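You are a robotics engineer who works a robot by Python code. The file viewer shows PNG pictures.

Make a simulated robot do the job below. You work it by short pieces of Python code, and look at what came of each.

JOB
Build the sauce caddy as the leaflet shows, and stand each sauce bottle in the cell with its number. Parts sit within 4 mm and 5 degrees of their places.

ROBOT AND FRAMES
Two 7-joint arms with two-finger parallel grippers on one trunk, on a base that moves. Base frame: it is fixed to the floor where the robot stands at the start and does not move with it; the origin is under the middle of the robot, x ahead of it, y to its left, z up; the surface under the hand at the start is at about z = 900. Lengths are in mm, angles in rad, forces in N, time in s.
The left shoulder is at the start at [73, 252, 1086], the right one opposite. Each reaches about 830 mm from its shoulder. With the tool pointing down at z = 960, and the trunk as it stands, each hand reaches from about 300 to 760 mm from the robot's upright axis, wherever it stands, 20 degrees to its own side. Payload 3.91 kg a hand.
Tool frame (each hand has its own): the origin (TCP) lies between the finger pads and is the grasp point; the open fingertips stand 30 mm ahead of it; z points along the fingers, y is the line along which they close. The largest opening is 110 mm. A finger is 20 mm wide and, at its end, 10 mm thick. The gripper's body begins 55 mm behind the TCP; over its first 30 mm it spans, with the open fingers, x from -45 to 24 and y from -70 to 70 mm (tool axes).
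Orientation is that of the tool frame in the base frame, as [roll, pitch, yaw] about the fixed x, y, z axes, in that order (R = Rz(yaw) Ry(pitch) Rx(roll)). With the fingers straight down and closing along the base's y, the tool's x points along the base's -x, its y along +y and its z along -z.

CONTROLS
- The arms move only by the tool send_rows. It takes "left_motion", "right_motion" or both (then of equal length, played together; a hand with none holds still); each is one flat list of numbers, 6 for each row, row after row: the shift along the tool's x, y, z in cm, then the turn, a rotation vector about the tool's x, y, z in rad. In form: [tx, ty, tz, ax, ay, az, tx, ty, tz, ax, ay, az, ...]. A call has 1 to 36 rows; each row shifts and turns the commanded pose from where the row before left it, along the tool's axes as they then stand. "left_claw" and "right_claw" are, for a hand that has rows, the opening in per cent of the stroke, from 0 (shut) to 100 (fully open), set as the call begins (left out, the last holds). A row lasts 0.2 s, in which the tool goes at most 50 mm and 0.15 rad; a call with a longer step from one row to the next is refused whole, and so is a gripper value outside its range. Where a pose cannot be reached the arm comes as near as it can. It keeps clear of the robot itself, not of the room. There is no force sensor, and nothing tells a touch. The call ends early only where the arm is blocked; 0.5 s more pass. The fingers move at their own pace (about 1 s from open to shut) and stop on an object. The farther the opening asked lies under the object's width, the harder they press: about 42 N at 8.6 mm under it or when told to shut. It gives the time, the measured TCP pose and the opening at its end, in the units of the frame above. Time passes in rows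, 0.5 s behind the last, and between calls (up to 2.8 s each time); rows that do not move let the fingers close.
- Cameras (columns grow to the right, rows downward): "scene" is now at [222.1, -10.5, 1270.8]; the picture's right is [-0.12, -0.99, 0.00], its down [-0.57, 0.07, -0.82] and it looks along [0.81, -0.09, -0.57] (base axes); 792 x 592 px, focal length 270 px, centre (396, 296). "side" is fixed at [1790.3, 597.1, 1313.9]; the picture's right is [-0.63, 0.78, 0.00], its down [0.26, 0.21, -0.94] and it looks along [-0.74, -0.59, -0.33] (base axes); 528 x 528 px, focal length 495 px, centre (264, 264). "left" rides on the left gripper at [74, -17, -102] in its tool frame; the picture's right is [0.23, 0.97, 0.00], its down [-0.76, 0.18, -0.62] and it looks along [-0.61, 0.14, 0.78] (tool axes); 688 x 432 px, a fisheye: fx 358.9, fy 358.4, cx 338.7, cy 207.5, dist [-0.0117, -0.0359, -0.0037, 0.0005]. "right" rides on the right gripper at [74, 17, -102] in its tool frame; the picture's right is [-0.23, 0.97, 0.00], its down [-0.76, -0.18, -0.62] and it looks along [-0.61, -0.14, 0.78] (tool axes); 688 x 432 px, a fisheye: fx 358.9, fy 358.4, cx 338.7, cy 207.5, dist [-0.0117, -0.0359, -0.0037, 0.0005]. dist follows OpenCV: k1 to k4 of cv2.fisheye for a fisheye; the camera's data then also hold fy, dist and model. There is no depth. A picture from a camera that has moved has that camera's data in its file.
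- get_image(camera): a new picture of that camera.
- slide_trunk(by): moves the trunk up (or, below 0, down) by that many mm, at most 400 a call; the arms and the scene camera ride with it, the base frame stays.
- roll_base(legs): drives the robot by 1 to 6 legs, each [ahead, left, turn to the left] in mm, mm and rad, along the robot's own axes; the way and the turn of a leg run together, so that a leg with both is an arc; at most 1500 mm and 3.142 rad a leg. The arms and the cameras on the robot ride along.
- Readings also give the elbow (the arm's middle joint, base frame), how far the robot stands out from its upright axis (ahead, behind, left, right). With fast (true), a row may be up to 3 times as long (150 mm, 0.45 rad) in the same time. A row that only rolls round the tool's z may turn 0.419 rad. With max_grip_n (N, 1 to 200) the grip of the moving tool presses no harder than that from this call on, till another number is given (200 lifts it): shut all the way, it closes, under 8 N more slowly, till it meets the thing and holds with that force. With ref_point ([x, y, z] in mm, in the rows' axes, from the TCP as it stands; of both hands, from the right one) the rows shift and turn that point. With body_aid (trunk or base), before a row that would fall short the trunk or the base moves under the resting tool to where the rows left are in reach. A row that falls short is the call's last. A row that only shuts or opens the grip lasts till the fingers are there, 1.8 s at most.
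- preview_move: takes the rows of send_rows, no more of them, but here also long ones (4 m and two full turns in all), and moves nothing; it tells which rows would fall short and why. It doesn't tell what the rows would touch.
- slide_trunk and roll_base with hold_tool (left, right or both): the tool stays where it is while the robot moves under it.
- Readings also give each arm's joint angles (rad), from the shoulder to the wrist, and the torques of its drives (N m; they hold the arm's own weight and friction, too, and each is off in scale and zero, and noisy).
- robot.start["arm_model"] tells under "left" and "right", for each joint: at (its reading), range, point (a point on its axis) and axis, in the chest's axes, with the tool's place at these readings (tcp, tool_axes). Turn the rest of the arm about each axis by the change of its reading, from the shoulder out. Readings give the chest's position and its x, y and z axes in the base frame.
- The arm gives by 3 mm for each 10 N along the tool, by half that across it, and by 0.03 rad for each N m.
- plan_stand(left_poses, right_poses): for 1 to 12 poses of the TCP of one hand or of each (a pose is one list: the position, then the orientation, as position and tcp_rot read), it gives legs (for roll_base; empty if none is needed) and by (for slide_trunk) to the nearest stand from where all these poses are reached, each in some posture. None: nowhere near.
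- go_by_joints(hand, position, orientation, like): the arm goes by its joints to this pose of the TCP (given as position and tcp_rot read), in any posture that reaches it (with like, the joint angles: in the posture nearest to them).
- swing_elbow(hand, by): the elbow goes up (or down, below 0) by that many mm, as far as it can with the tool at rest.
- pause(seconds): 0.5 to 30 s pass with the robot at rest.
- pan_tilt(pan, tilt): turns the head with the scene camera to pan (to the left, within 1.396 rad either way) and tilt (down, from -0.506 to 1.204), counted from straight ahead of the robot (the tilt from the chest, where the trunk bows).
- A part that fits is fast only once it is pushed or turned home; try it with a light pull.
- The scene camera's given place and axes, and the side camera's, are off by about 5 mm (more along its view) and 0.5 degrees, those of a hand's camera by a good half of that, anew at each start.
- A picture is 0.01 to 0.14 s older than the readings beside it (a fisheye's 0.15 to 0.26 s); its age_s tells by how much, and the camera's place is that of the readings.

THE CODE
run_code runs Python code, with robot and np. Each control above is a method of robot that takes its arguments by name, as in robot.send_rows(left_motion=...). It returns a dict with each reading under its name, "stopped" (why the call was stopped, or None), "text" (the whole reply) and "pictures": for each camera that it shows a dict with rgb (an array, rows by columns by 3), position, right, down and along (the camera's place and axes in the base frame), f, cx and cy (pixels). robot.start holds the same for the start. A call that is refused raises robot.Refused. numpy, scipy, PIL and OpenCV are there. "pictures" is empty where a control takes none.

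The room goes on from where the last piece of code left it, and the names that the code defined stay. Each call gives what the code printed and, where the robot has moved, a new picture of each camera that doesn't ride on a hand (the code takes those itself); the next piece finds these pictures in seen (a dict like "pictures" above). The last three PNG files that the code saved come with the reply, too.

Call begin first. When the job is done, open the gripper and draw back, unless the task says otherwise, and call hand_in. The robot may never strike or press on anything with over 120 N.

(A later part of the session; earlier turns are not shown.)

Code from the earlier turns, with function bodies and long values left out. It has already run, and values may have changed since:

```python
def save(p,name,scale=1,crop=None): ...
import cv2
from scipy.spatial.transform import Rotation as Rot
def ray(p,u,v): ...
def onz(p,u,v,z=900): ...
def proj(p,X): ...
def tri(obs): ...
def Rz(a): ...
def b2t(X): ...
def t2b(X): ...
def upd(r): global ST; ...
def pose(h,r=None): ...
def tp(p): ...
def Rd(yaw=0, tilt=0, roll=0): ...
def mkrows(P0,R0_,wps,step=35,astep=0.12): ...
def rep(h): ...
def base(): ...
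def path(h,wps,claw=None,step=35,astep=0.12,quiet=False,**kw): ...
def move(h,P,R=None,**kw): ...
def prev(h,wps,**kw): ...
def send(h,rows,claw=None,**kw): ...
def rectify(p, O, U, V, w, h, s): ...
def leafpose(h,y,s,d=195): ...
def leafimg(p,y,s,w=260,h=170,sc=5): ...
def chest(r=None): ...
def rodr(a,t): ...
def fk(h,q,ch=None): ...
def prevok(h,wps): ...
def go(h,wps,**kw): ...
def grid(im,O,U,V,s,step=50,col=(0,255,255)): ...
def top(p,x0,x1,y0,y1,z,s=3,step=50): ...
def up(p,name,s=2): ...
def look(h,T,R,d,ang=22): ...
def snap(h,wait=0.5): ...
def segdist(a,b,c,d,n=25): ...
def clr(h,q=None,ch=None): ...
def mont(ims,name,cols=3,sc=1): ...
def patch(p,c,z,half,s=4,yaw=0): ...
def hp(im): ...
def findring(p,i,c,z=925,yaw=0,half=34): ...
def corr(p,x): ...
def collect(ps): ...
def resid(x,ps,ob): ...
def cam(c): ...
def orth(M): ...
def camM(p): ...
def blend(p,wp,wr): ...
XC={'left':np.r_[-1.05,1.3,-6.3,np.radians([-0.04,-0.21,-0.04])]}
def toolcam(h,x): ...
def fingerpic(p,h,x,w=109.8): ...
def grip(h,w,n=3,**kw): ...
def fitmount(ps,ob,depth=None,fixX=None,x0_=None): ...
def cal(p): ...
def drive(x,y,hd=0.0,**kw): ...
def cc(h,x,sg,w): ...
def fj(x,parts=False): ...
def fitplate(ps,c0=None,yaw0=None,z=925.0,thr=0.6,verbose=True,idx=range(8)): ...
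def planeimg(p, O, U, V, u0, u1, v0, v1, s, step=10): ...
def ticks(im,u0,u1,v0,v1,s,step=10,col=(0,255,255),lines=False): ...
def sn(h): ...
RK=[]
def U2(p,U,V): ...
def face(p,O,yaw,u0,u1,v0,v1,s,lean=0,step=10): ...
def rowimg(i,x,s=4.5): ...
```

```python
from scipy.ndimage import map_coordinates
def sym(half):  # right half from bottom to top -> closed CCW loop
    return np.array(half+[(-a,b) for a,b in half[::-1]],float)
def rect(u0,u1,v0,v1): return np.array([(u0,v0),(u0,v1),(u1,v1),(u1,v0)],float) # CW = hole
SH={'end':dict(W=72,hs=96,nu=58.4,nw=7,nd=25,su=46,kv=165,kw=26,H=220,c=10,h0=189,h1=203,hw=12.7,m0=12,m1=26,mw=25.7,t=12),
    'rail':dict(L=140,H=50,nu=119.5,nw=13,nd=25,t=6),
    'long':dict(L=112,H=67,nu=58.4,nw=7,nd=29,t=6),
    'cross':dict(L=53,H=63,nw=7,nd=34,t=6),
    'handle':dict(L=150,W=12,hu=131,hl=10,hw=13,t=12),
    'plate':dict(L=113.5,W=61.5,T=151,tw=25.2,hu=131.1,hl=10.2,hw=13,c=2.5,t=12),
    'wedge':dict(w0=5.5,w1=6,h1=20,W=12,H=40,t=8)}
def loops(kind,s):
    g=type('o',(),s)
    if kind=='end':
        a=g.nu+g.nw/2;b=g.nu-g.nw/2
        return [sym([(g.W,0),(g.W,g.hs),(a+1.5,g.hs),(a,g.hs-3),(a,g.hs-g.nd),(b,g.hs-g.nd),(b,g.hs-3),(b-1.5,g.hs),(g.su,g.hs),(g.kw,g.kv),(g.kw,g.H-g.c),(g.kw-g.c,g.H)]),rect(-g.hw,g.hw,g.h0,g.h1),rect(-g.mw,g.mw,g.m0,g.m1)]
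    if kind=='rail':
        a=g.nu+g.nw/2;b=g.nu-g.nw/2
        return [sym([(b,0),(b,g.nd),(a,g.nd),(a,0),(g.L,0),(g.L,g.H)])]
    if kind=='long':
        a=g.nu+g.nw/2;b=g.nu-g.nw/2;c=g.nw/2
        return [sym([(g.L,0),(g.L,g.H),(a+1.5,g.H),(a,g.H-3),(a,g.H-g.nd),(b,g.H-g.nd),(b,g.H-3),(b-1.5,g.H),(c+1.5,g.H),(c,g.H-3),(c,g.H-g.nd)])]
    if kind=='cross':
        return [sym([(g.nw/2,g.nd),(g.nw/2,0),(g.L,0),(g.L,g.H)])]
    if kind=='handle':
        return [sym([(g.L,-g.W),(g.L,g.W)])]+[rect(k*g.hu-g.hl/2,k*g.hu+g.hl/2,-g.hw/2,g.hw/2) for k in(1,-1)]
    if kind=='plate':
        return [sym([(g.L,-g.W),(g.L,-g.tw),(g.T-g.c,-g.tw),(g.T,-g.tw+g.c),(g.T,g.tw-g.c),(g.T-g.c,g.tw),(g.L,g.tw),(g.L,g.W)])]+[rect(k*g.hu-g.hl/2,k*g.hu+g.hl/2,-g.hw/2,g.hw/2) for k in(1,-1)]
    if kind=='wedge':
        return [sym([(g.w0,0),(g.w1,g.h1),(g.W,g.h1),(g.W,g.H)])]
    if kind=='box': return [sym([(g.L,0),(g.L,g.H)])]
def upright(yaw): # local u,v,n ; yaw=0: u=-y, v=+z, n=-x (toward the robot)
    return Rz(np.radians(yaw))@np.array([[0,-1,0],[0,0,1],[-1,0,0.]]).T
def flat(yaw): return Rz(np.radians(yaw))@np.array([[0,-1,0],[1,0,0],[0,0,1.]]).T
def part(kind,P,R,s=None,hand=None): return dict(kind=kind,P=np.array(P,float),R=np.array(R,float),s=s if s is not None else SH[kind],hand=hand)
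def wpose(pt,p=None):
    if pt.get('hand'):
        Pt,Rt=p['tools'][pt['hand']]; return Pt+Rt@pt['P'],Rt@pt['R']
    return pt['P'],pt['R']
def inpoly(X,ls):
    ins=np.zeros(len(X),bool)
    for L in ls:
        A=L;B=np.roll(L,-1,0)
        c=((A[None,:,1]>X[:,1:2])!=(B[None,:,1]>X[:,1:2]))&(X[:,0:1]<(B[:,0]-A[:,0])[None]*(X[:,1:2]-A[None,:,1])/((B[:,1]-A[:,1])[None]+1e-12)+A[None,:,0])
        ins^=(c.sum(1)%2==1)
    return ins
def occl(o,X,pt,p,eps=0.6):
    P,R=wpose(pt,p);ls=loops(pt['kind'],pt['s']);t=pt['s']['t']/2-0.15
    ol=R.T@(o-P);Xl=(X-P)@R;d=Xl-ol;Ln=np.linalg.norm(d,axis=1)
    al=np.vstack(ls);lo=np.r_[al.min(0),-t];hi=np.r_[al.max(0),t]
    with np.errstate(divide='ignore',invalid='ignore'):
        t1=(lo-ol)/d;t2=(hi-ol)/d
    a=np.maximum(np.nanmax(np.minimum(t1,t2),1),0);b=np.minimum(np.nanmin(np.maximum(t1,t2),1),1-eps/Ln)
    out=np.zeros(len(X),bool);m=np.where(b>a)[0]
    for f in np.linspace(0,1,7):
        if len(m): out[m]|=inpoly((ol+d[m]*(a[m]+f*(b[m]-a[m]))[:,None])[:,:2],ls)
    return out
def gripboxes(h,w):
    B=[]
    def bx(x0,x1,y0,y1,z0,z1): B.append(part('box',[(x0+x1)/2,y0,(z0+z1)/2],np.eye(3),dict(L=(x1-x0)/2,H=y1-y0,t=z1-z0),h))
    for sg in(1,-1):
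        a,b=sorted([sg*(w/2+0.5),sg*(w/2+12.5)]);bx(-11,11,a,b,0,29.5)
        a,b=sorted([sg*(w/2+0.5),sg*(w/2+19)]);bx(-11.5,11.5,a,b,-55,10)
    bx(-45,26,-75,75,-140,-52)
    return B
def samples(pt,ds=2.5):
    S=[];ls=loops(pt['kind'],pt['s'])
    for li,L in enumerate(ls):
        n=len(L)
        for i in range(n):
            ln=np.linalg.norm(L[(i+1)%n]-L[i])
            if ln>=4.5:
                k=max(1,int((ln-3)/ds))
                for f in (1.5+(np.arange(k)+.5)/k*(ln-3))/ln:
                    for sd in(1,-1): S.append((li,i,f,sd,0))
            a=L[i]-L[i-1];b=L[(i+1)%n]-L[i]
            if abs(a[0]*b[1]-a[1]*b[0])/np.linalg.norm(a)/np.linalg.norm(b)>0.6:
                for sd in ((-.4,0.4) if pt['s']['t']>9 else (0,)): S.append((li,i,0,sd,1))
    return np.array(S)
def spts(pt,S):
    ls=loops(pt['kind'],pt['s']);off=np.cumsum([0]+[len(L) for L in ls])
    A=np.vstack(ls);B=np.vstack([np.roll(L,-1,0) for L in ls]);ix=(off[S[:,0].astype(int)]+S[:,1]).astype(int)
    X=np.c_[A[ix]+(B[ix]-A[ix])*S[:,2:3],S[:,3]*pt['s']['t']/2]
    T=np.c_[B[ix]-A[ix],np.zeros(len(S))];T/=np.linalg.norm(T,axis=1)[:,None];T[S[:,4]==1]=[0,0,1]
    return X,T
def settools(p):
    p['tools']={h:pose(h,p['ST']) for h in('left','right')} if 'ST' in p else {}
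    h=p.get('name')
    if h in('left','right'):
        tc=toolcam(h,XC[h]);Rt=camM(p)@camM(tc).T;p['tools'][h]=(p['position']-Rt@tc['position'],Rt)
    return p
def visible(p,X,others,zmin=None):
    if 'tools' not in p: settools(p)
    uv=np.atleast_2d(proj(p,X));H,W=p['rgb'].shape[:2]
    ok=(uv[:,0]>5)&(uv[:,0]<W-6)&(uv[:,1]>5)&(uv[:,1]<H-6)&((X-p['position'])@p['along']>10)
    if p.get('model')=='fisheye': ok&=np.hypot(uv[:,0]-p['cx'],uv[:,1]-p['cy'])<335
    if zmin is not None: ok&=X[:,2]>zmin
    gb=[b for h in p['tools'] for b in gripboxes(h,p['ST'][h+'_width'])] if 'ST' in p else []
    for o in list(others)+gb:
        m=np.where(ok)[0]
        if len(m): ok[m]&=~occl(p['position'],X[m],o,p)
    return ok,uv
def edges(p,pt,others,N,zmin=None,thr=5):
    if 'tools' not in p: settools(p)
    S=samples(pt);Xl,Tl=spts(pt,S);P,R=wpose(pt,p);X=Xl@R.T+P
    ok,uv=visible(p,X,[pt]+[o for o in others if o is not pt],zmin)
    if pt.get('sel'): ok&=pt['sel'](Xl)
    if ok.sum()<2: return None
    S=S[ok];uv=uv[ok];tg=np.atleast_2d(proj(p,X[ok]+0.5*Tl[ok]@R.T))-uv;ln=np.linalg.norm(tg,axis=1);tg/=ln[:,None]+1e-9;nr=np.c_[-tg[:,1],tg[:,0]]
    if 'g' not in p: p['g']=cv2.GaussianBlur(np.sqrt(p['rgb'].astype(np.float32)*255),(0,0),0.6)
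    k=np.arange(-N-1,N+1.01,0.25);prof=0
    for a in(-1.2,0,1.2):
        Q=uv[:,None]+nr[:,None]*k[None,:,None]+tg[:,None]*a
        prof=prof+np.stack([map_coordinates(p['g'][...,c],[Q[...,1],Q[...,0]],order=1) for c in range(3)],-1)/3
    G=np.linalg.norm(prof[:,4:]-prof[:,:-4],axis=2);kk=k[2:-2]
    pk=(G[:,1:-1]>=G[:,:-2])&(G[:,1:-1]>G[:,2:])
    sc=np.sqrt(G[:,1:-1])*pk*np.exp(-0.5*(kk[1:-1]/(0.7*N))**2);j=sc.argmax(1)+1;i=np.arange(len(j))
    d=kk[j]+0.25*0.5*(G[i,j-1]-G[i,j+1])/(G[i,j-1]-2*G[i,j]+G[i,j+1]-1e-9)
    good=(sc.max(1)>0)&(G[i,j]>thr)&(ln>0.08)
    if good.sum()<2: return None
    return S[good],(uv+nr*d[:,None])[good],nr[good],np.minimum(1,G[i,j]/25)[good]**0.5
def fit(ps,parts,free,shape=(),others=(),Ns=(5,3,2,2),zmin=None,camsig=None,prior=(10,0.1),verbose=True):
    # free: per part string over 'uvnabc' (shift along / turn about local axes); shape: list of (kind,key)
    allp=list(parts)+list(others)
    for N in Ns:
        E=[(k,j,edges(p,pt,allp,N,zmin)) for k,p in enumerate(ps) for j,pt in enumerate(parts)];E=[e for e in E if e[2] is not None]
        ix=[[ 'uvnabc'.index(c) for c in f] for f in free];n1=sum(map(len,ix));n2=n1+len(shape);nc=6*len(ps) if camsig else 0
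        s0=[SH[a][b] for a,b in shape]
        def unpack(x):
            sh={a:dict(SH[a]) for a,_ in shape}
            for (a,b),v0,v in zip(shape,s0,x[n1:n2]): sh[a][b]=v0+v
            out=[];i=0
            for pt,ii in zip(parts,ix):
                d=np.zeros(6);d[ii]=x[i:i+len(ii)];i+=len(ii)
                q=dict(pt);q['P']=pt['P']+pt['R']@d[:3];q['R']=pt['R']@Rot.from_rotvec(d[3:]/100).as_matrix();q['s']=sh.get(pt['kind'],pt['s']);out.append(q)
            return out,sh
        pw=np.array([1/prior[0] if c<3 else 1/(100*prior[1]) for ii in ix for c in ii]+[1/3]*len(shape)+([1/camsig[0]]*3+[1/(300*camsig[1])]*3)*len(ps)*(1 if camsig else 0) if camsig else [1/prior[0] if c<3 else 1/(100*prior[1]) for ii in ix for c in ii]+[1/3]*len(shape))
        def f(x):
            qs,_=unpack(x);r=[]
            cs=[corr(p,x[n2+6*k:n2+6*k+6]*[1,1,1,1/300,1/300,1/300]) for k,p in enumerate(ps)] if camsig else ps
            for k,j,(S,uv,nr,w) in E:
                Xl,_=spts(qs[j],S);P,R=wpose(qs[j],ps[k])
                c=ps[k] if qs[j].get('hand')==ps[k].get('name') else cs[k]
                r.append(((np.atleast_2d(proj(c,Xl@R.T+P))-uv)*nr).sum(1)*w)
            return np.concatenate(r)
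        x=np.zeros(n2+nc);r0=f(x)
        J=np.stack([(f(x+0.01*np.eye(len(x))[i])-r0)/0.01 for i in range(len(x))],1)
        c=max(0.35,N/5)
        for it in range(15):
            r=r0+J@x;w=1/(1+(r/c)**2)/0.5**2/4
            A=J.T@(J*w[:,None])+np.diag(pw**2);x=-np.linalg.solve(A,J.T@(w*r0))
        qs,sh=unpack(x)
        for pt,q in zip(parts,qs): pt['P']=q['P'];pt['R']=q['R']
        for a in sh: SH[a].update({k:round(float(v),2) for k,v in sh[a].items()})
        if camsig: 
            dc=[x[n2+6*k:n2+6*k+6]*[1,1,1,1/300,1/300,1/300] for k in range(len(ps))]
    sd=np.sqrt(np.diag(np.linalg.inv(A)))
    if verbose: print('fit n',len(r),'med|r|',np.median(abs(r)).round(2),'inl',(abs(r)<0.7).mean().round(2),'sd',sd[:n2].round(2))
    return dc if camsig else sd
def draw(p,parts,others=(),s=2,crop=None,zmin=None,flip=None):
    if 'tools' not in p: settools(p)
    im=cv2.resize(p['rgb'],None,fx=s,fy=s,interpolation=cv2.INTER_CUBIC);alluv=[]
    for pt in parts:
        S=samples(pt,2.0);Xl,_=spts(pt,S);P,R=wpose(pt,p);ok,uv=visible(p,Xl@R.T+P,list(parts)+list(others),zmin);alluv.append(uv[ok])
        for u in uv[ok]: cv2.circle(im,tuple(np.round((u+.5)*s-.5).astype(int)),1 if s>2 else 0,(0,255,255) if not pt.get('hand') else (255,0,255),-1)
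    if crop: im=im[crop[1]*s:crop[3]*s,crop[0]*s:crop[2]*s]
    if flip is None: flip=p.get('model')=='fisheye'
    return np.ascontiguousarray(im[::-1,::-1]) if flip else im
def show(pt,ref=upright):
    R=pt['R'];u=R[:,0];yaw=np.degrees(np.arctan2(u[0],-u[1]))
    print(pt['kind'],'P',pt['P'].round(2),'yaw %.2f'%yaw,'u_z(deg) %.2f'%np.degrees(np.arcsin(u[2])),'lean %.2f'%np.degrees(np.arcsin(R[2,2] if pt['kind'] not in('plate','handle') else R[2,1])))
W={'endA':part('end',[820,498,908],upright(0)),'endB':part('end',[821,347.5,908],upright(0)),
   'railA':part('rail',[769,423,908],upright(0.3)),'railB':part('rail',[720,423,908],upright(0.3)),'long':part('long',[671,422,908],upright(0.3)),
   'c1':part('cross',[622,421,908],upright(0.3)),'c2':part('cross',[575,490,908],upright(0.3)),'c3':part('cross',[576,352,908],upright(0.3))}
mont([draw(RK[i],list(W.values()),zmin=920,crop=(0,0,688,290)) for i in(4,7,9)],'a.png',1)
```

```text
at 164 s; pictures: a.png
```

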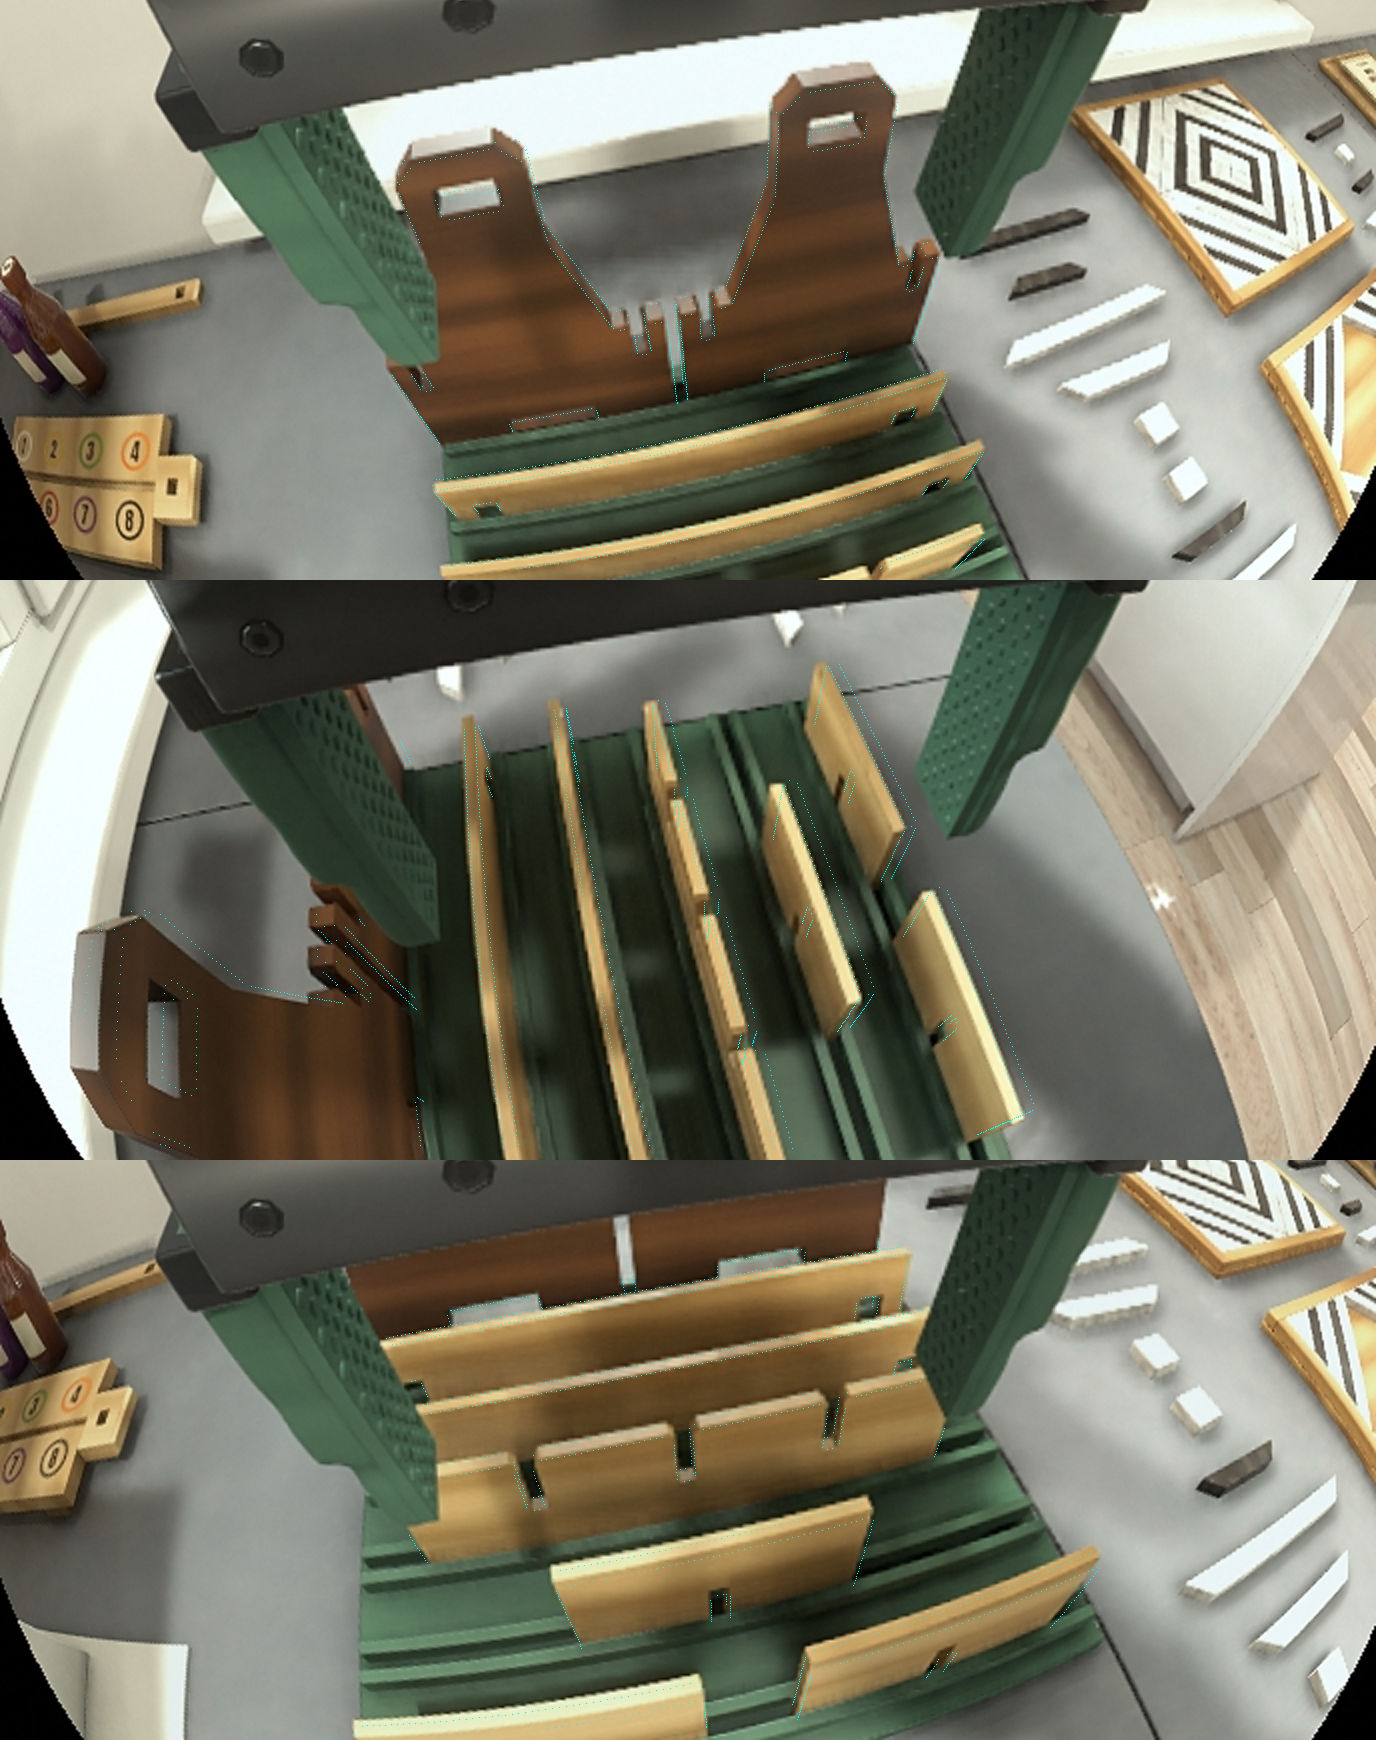

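```python
import time,copy
for k,d in dict(endA=4,endB=3,railA=2,railB=3,long=3,c1=4,c2=4,c3=3).items(): W[k]['P'][0]+=d
t0=time.time()
parts=list(W.values())
RKc=list(RK)
def fitc(ps,parts,free,rounds,**kw):
    cur=list(ps);tot=np.zeros((len(ps),6))
    for N in rounds:
        dc=fit(cur,parts,free,Ns=(N,),**kw);tot+=np.array(dc)
        cur=[settools(corr(p,d)) for p,d in zip(ps,tot)]
    return cur,tot
RKc,tot=fitc(RK,parts,['uvnab']*8,(6,4,3),zmin=921,camsig=(1.5,0.002))
print(time.time()-t0)
for p,q in zip(RK,RKc): print(q['position']-p['position'],np.degrees(Rot.from_matrix(camM(q)@camM(p).T).as_rotvec()))
for pt in parts: show(pt)
```

```text
fit n 11645 med|r| 0.31 inl 0.74 sd [0.46 0.46 0.48 0.11 0.15 0.46 0.47 0.48 0.11 0.12 0.47 0.46 0.51 0.46 0.08 0.49 0.45 0.51 0.46 0.08 0.45 0.45 0.52 0.38 0.09 0.45 0.46 0.51 0.39
 0.15 0.45 0.46 0.55 0.5  0.16 0.45 0.46 0.49 0.3  0.14]
fit n 11592 med|r| 0.23 inl 0.86 sd [0.46 0.46 0.47 0.1  0.15 0.46 0.47 0.48 0.11 0.12 0.47 0.46 0.5  0.44 0.08 0.49 0.45 0.51 0.47 0.08 0.45 0.45 0.53 0.41 0.09 0.45 0.46 0.52 0.39
 0.15 0.45 0.46 0.55 0.52 0.16 0.46 0.46 0.49 0.31 0.14]
fit n 11520 med|r| 0.22 inl 0.88 sd [0.46 0.47 0.48 0.1  0.15 0.46 0.47 0.48 0.12 0.12 0.47 0.46 0.51 0.45 0.08 0.5  0.46 0.52 0.49 0.08 0.45 0.45 0.53 0.43 0.09 0.45 0.46 0.52 0.41
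 0.15 0.46 0.47 0.56 0.54 0.17 0.46 0.47 0.5  0.32 0.14]
12.49080204963684
[-0.11 -0.06  0.25] [-0.18 -0.15  0.12]
[-1.42  0.2   0.27] [ 0.11 -0.16 -0.12]
[-0.08 -0.06  1.37] [-0.03  0.15 -0.06]
[-0.91 -0.3   1.23] [-0.02  0.15  0.  ]
[-1.   -0.76  0.21] [ 0.06 -0.19  0.06]
[-1.08 -0.37  1.03] [ 0.09  0.07 -0.02]
[ 0.96  0.18 -0.07] [-0.04  0.21  0.08]
[-1.69 -0.08 -0.73] [-0.2   0.03  0.04]
[-1.07 -1.2  -0.3 ] [ 0.21 -0.01  0.13]
[ 1.27  0.33 -1.21] [-0.08 -0.16 -0.02]
[ 2.15  0.29 -1.45] [-0.09  0.06 -0.07]
[ 3.16  1.89 -0.65] [-0.08  0.11 -0.1 ]
end P [821.32 498.97 908.92] yaw 0.45 u_z(deg) -0.00 lean 0.38
end P [823.25 346.31 908.61] yaw 0.74 u_z(deg) -0.00 lean 0.23
rail P [767.76 422.19 909.44] yaw 0.63 u_z(deg) -0.00 lean -0.11
rail P [721.02 422.28 909.54] yaw 0.52 u_z(deg) 0.00 lean -0.71
long P [673.93 421.22 907.73] yaw 0.54 u_z(deg) 0.00 lean -0.51
cross P [626.25 421.27 907.23] yaw 0.62 u_z(deg) -0.00 lean 0.13
cross P [578.34 489.7  907.52] yaw 0.57 u_z(deg) -0.00 lean 0.67
cross P [580.34 351.77 907.37] yaw 0.45 u_z(deg) -0.00 lean 0.13
at 164 s; pictures: none, as the robot has not moved
```

```python
W['endA']['P'][2]=908.5;W['endB']['P'][2]=908.5
fit(RKc,[W['endA'],W['endB']],['unab']*2,shape=[('end',k) for k in SH['end']],others=parts[2:],Ns=(3,2,2),zmin=920)
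for k in list(W)[2:]: W[k]['P'][2]=908.5
fit(RKc,parts[2:4],['unab']*2,shape=[('rail',k) for k in SH['rail']],others=parts,Ns=(3,2,2),zmin=921)
fit(RKc,parts[4:5],['unab'],shape=[('long',k) for k in SH['long']],others=parts,Ns=(3,2,2),zmin=921)
fit(RKc,parts[5:],['unab']*3,shape=[('cross',k) for k in SH['cross']],others=parts,Ns=(3,2,2),zmin=921)
for k in('end','rail','long','cross'): print(k,SH[k])
for pt in parts: show(pt)
def draw(p,parts,others=(),s=2,crop=None,zmin=None,flip=None,ds=2.5):
    if 'tools' not in p: settools(p)
    im=cv2.resize(p['rgb'],None,fx=s,fy=s,interpolation=cv2.INTER_CUBIC)
    for pt in parts:
        S=samples(pt,ds);Xl,_=spts(pt,S);P,R=wpose(pt,p);ok,uv=visible(p,Xl@R.T+P,list(parts)+list(others),zmin)
        for u in uv[ok]:
            a,b=np.round((u+.5)*s-.5).astype(int);im[b-1:b+1,a-1:a+1]=(0,80,255) if not pt.get('hand') else (255,0,255)
    if crop: im=im[crop[1]*s:crop[3]*s,crop[0]*s:crop[2]*s]
    if flip is None: flip=p.get('model')=='fisheye'
    return np.ascontiguousarray(im[::-1,::-1]) if flip else im
mont([draw(RKc[i],parts,zmin=920,s=3,crop=(100,0,600,260)) for i in(4,10)],'a.png',1)
```

```text
fit n 4534 med|r| 0.21 inl 0.89 sd [0.03 0.12 0.08 0.13 0.04 0.11 0.08 0.11 0.04 0.1  0.05 0.09 0.22 0.08 0.35 0.06 0.12 0.18 0.13 0.15 0.13 0.19 0.12 0.15 0.09]
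fit n 3554 med|r| 0.15 inl 0.97 sd [0.12 0.26 0.52 0.05 0.18 0.25 0.49 0.04 0.14 0.05 0.17 0.26 0.28 0.05]
fit n 1368 med|r| 0.19 inl 0.91 sd [0.06 0.27 0.42 0.06 0.19 0.07 0.08 0.13 0.38 0.07]
fit n 2292 med|r| 0.22 inl 0.91 sd [0.07 0.22 0.37 0.14 0.08 0.39 0.64 0.16 0.09 0.16 0.3  0.13 0.06 0.05 0.15 0.37 0.06]
end {'W': 72.05, 'hs': 95.94, 'nu': 58.27, 'nw': 7.12, 'nd': 24.84, 'su': 46.08, 'kv': 166.06, 'kw': 25.87, 'H': 220.72, 'c': 10.51, 'h0': 189.91, 'h1': 203.71, 'hw': 12.88, 'm0': 12.72, 'm1': 26.07, 'mw': 25.93, 't': 11.41}
rail {'L': 139.05, 'H': 51.01, 'nu': 119.36, 'nw': 13.1, 'nd': 26.44, 't': 6.24}
long {'L': 111.94, 'H': 66.27, 'nu': 57.74, 'nw': 6.7, 'nd': 30.52, 't': 6.06}
cross {'L': 53.51, 'H': 61.87, 'nw': 6.77, 'nd': 32.86, 't': 6.07}
end P [821.39 498.96 908.5 ] yaw 0.50 u_z(deg) -0.00 lean 0.27
end P [823.12 346.31 908.5 ] yaw 0.66 u_z(deg) -0.00 lean 0.21
rail P [767.22 422.14 908.5 ] yaw 0.61 u_z(deg) -0.00 lean 0.43
rail P [720.76 421.94 908.5 ] yaw 0.53 u_z(deg) 0.00 lean -0.39
long P [673.76 421.34 908.5 ] yaw 0.54 u_z(deg) 0.00 lean -0.37
cross P [626.52 421.07 908.5 ] yaw 0.64 u_z(deg) -0.00 lean -0.15
cross P [579.52 490.06 908.49] yaw 0.51 u_z(deg) -0.00 lean -0.37
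cross P [580.63 351.44 908.5 ] yaw 0.57 u_z(deg) -0.00 lean -0.14
at 164 s; pictures: a.png
```

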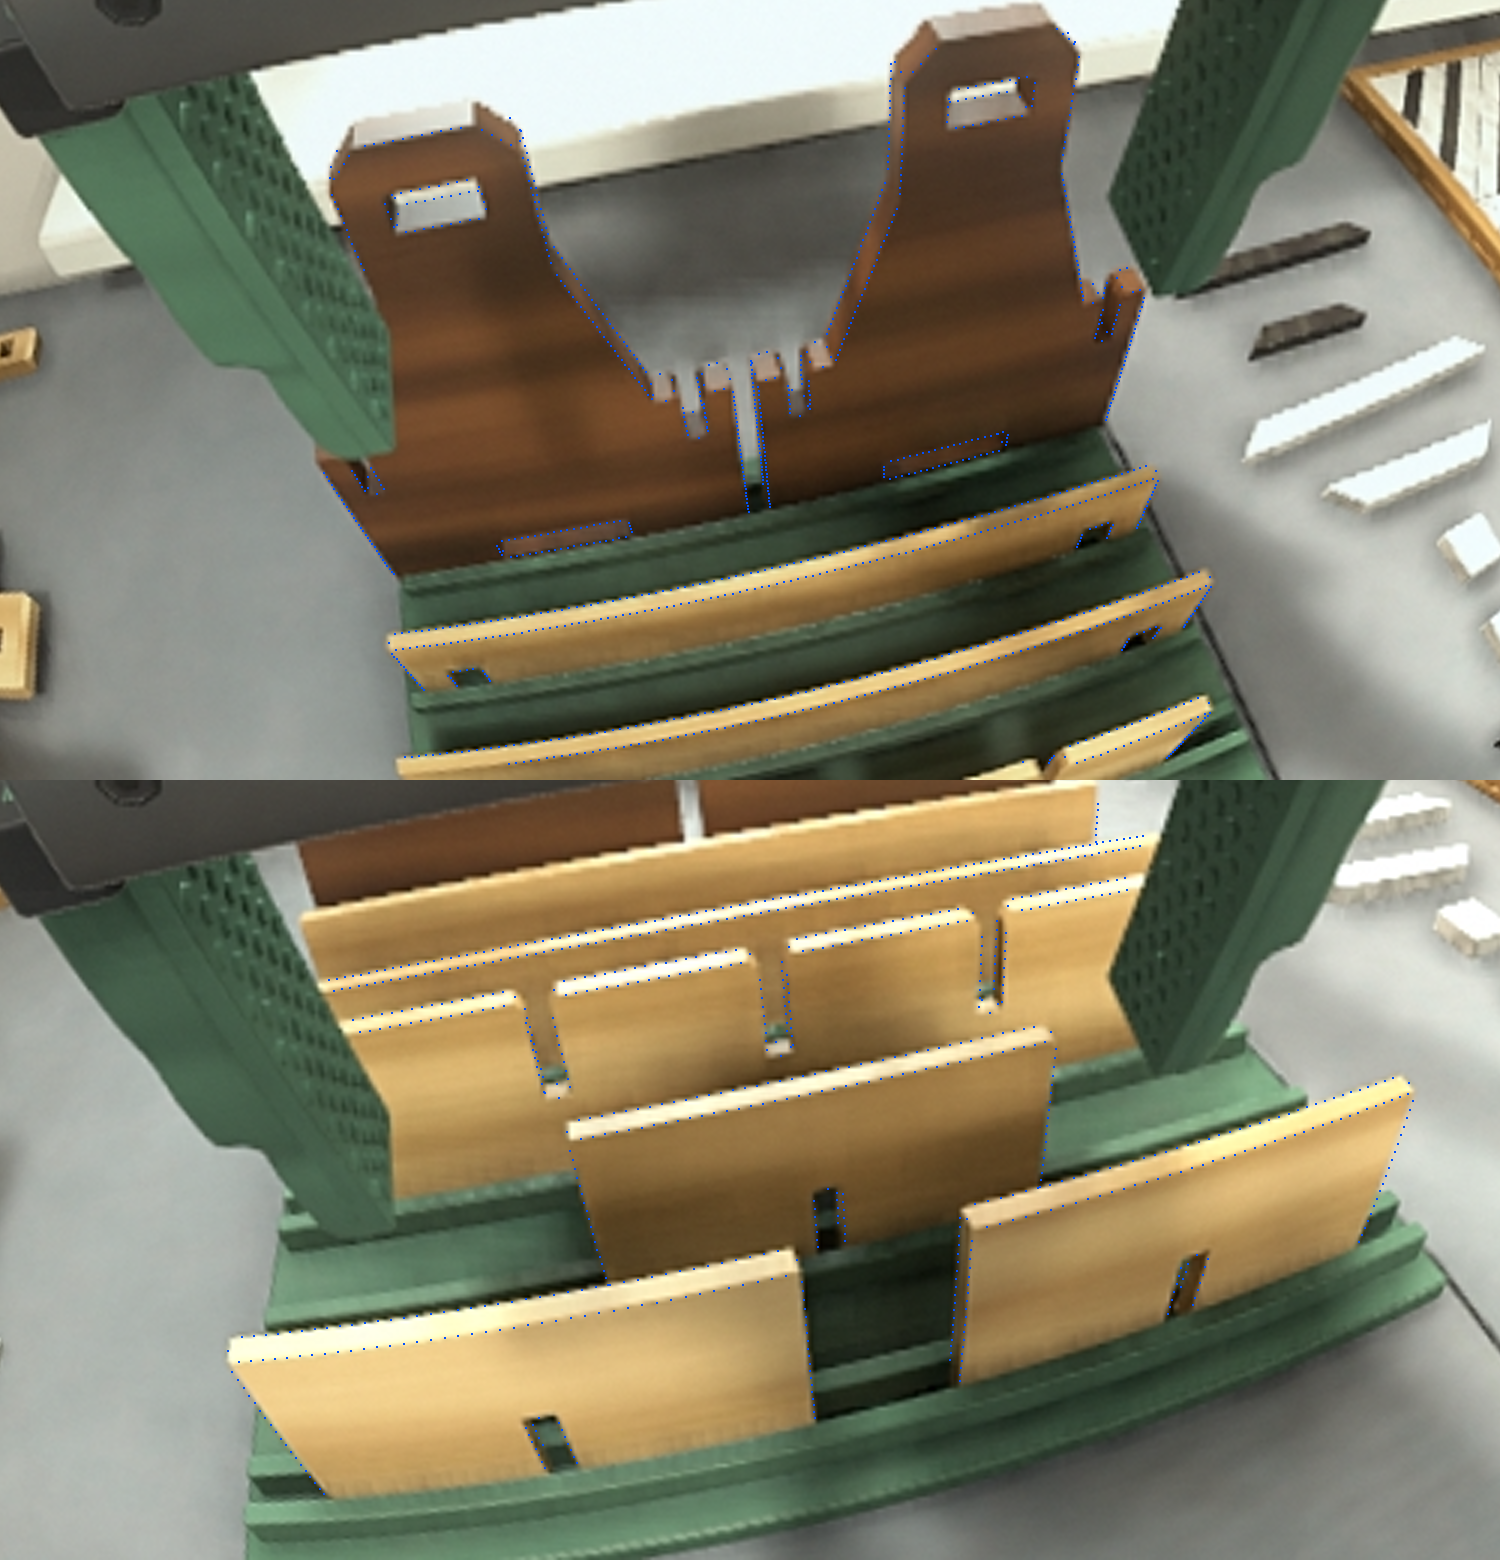

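```python
def gripboxes(h,w):
    B=[]
    def bx(x0,x1,y0,y1,z0,z1): B.append(part('box',[(x0+x1)/2,y0,(z0+z1)/2],np.eye(3),dict(L=(x1-x0)/2,H=y1-y0,t=z1-z0),h))
    for sg in(1,-1):
        a,b=sorted([sg*(w/2+0.5),sg*(w/2+12.5)]);bx(-11,11,a,b,0,29.5)
        a,b=sorted([sg*(w/2+0.5),sg*(w/2+19)]);bx(-11.5,11.5,a,b,-55,10)
    bx(-45,22,-75,75,-140,-54.5)
    return B
def sn(h): return settools(cal(snap(h)))
def rel(h,d=(0,0,0),rv=None,about=None,**kw):
    P,R=pose(h);d=np.array(d,float)
    if rv is not None:
        dR=Rot.from_rotvec(np.radians(rv)).as_matrix();R1=dR@R
        if about is not None: d=d+(dR-np.eye(3))@(P-np.array(about))
    else: R1=R
    return path(h,[(P+d,R1)],**kw)
go('right',[([600,450,1120],Rd(-20,10)),([720,480,1200],Rd(-60,0)),([821,499,1190],Rd(-89.5,0))],claw=45)
p=sn('right');a=copy.deepcopy(W['endA']);b=copy.deepcopy(W['endB'])
fit([p],[a,b],['un','un'],others=parts[2:],zmin=921,Ns=(5,3,2));show(a);show(b);print(p['tools']['right'][0])
save(draw(p,[a,b],zmin=921),'a.png')
```

```text
right P [ 821.2  497.9 1189.6] rot(xyz vs down) [ -0.1   0.2 -89.6] w 49.3 q [2.107, 0.864, -1.829, 1.299, -1.337, 1.679, -1.162] elb [ 533.  403. 1336.]
fit n 525 med|r| 0.46 inl 0.72 sd [0.29 0.08 0.52 0.1 ]
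end P [821.99 499.46 908.5 ] yaw 0.50 u_z(deg) -0.00 lean 0.27
end P [823.64 346.5  908.5 ] yaw 0.66 u_z(deg) -0.00 lean 0.21
[ 821.51  498.3  1189.33]
at 168 s; pictures: scene, side, a.png
```

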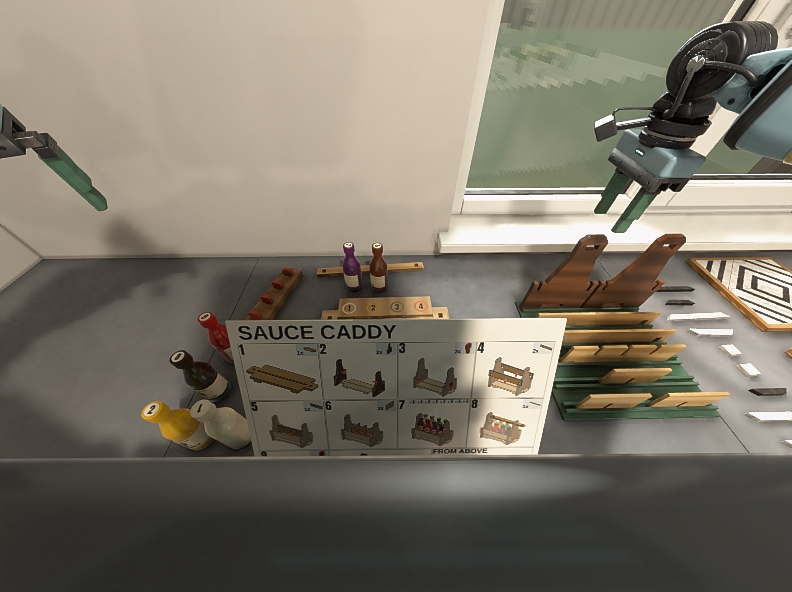

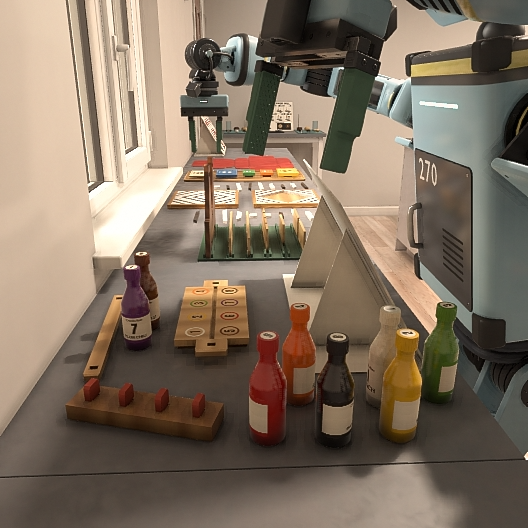

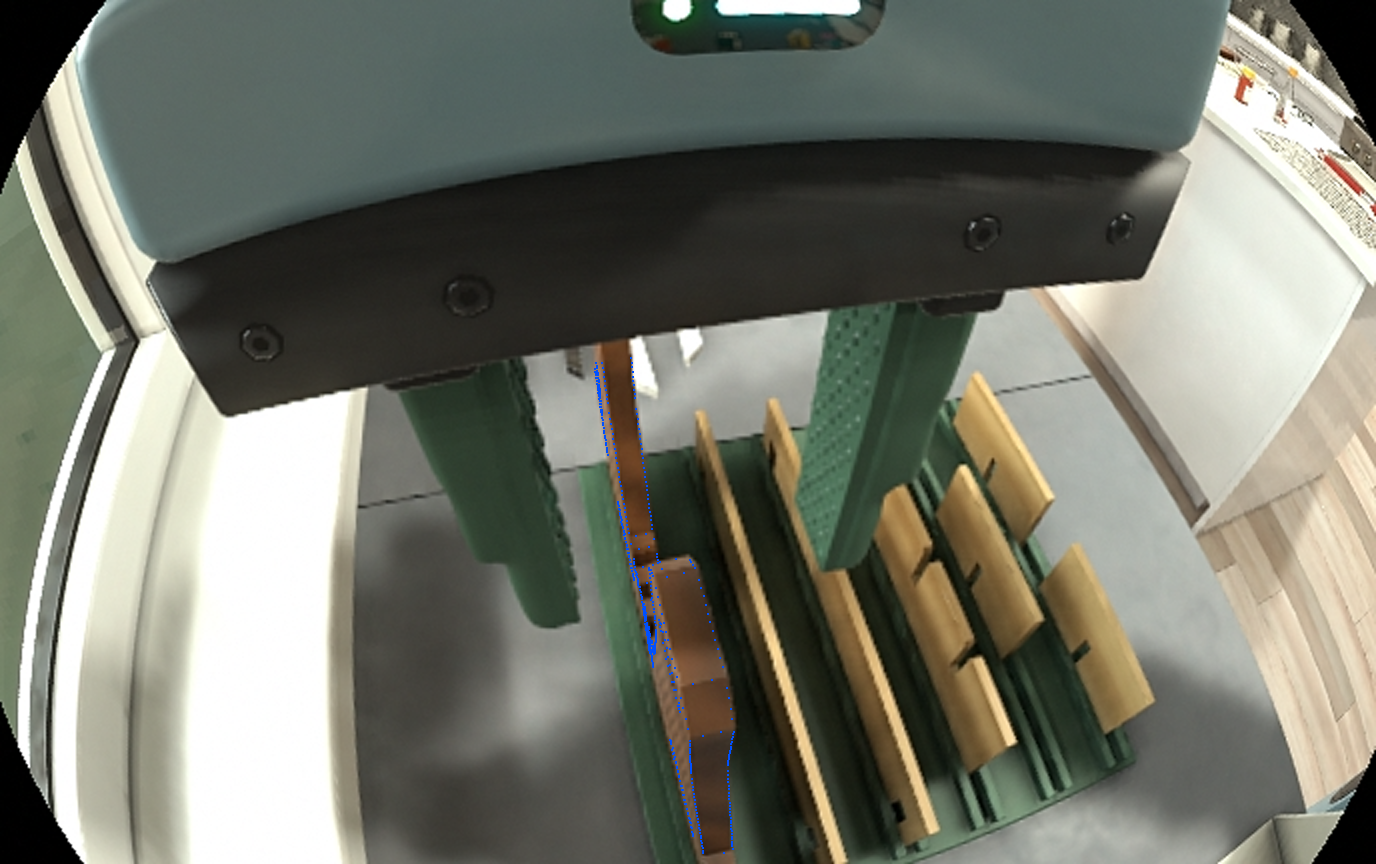

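```python
Pt=p['tools']['right'][0]
rel('right',np.array([822.8,499.4,1092])-Pt,step=15,claw=30)
p=sn('right');a2=copy.deepcopy(a);fit([p],[a2],['uvnb'],others=[b]+parts[2:],zmin=921,Ns=(5,3,2),prior=(1.5,0.01));show(a2)
def intool(pt,p,h):
    P,R=wpose(pt,p);Pt,Rt=p['tools'][h];q=dict(pt);q['P']=Rt.T@(P-Pt);q['R']=Rt.T@R;q['hand']=h;return q
def toworld(pt,p):
    q=dict(pt);q['P'],q['R']=wpose(pt,p);q['hand']=None;return q
q=intool(a2,p,'right');print(q['P'],q['P']+q['R']@[0,183,0],'\n',q['R']*100)
save(draw(p,[a2,b],zmin=921),'a.png')
```

```text
right P [ 822.1  498.4 1093.8] rot(xyz vs down) [ -0.1   0.2 -89.5] w 32.5 q [1.948, 0.897, -1.871, 1.37, -1.398, 1.491, -1.138] elb [ 533.  394. 1303.]
fit n 268 med|r| 0.41 inl 0.7 sd [0.32 0.47 0.07 0.16]
end P [822.45 501.46 912.16] yaw 0.54 u_z(deg) -0.00 lean 0.27
[  2.12   1.09 181.13] [ 2.82  1.66 -1.87] 
 [[-100.      0.38   -0.18]
 [   0.18    0.31 -100.  ]
 [  -0.38 -100.     -0.31]]
at 171 s; pictures: scene, side, a.png
```

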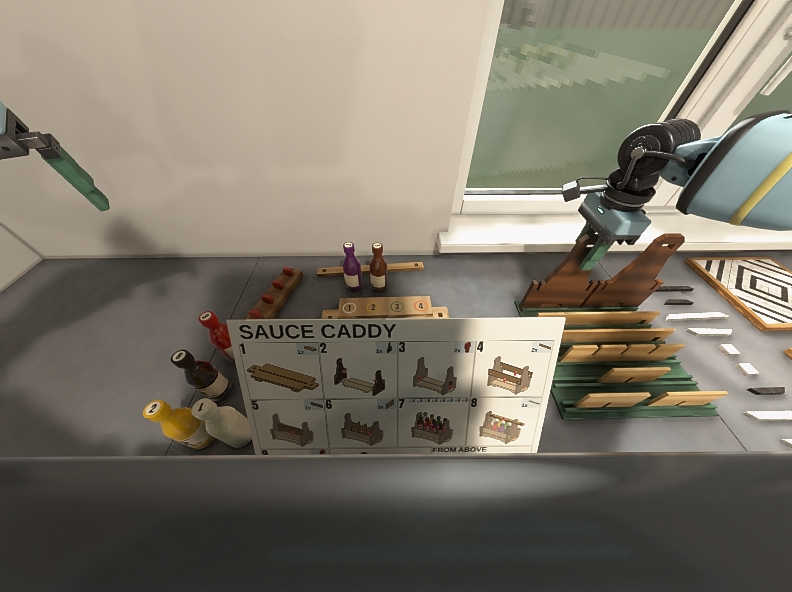

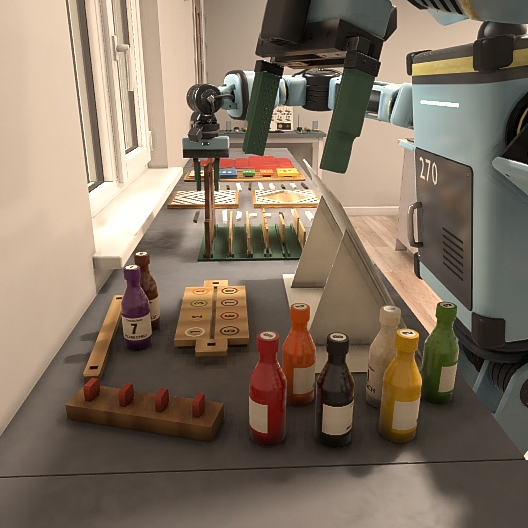

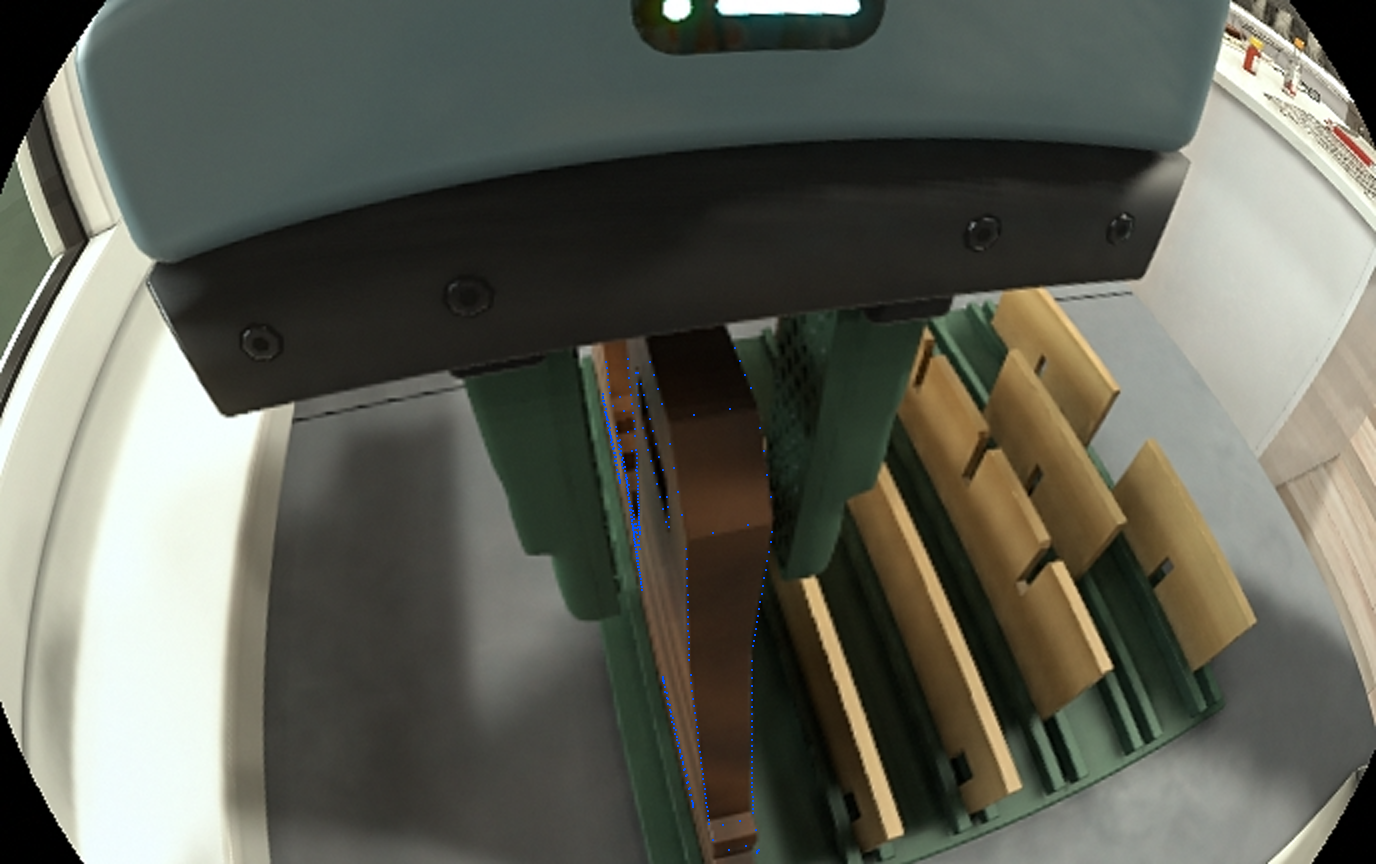

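```python
rel('right',[1.0,0.5,-1])
print(grip('right',0,6));rep('right')
pg=sn('right');GA=intool(part('end',[822,499.3,908.5],a['R']),pg,'right');print(GA['P'],pg['tools']['right'][0])
rel('right',[0,0,35],step=8)
p=sn('right');save(draw(p,[GA]),'a.png')
```

```text
right P [ 823.   500.9 1092.1] rot(xyz vs down) [ -0.1   0.2 -89.5] w 32.5 q [1.944, 0.894, -1.871, 1.367, -1.4, 1.487, -1.138] elb [ 534.  392. 1303.]
11.9
right P [ 822.9  500.8 1092.2] rot(xyz vs down) [ -0.1   0.2 -89.5] w 11.9 q [1.944, 0.894, -1.871, 1.367, -1.4, 1.487, -1.138] elb [ 534.  392. 1303.]
[ -1.18  -0.17 183.06] [ 822.52  499.72 1091.57]
right P [ 823.1  500.3 1126.2] rot(xyz vs down) [ -0.1   0.2 -89.5] w 11.9 q [1.993, 0.887, -1.845, 1.351, -1.382, 1.559, -1.143] elb [ 530.  397. 1314.]
at 175 s; pictures: scene, side, a.png
```

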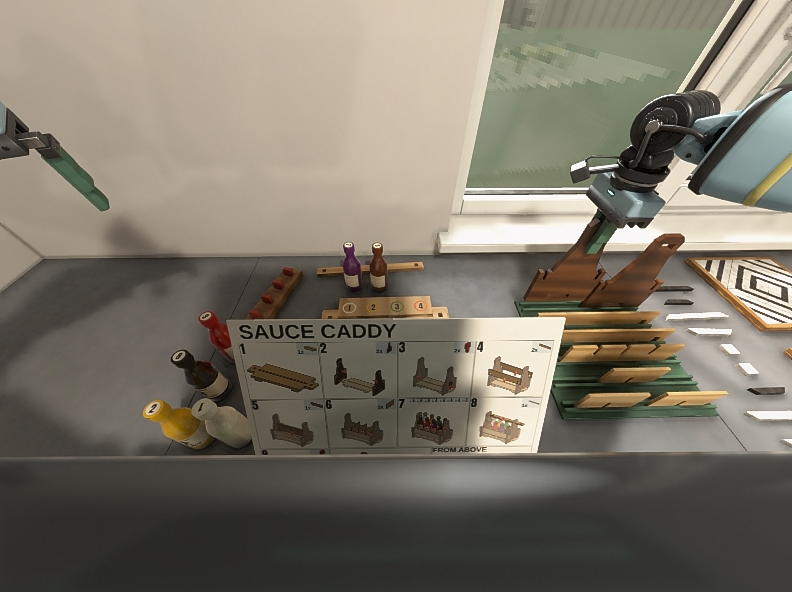

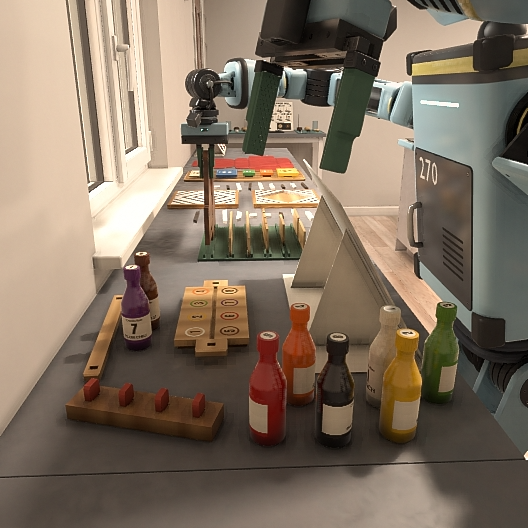

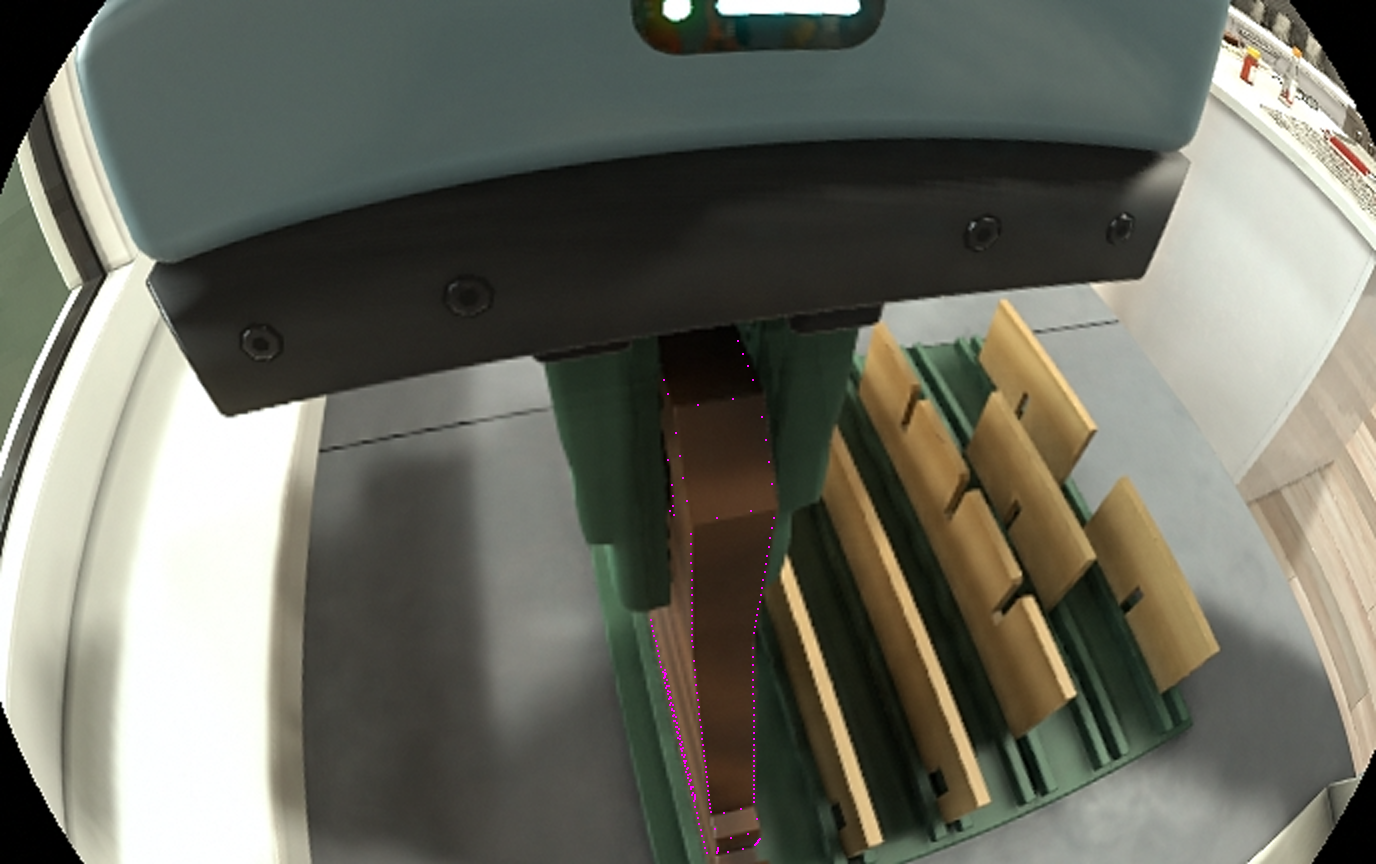

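```python
SH['end']['t']=12.0
go('right',[([821,520,1160],None),([795,680,1160],None),([787,720,1160],Rd(1.5))],step=25,astep=0.1);print(clr('right'))
go('left',[([600,1260,1300],Rd(30,15))])
drive(298,965);rep('right');print(clr('right'))
go('right',[([783,1075,1160],Rd(1.5))],step=25);print(clr('right'))
p=sn('right');f=fitplate([p])
PL=part('plate',[f[0],f[1],919],flat(np.degrees(f[2])))
save(draw(p,[GA,PL]),'a.png')
```

```text
right P [ 786.8  718.9 1160.7] rot(xyz vs down) [ 0.2 -0.1  1.4] w 11.9 q [1.99, 0.578, -1.688, 1.574, -1.339, 1.602, -2.182] elb [ 592.  479. 1334.]
{'upper': 219, 'fore': 211, 'hand': 196, 'cam': 153}
left P [ 600.9 1259.9 1298.1] rot(xyz vs down) [ -0.1 -15.2  29.8] w 109.9 q [2.405, 1.304, -1.546, 2.183, -1.26, 1.99, -1.717] elb [ 394. 1454. 1333.]
base [294.8 961.9] hd 0.007 trunk [-513.0, 1.0] chest [ 281.  965. 1261.] head [0.0, 0.848] t 183.3
right P [ 784.2  800.2 1160.3] rot(xyz vs down) [ 0.3 -0.1  1.9] w 11.9 q [1.97, 0.571, -1.695, 1.56, -1.34, 1.595, -2.189] elb [ 590.  558. 1337.]
{'upper': 183, 'fore': 185, 'hand': 193, 'cam': 152}
right P [ 782.7 1075.1 1160.8] rot(xyz vs down) [0.1 0.1 1.3] w 11.9 q [1.923, -0.225, -1.653, 0.848, -1.318, 1.616, -2.087] elb [ 611.  820. 1329.]
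{'upper': 152, 'fore': 161, 'hand': 197, 'cam': 155}
plate [786.85 904.1 ] 1.42 n 8 rms 0.06
at 187 s; pictures: scene, side, a.png
```

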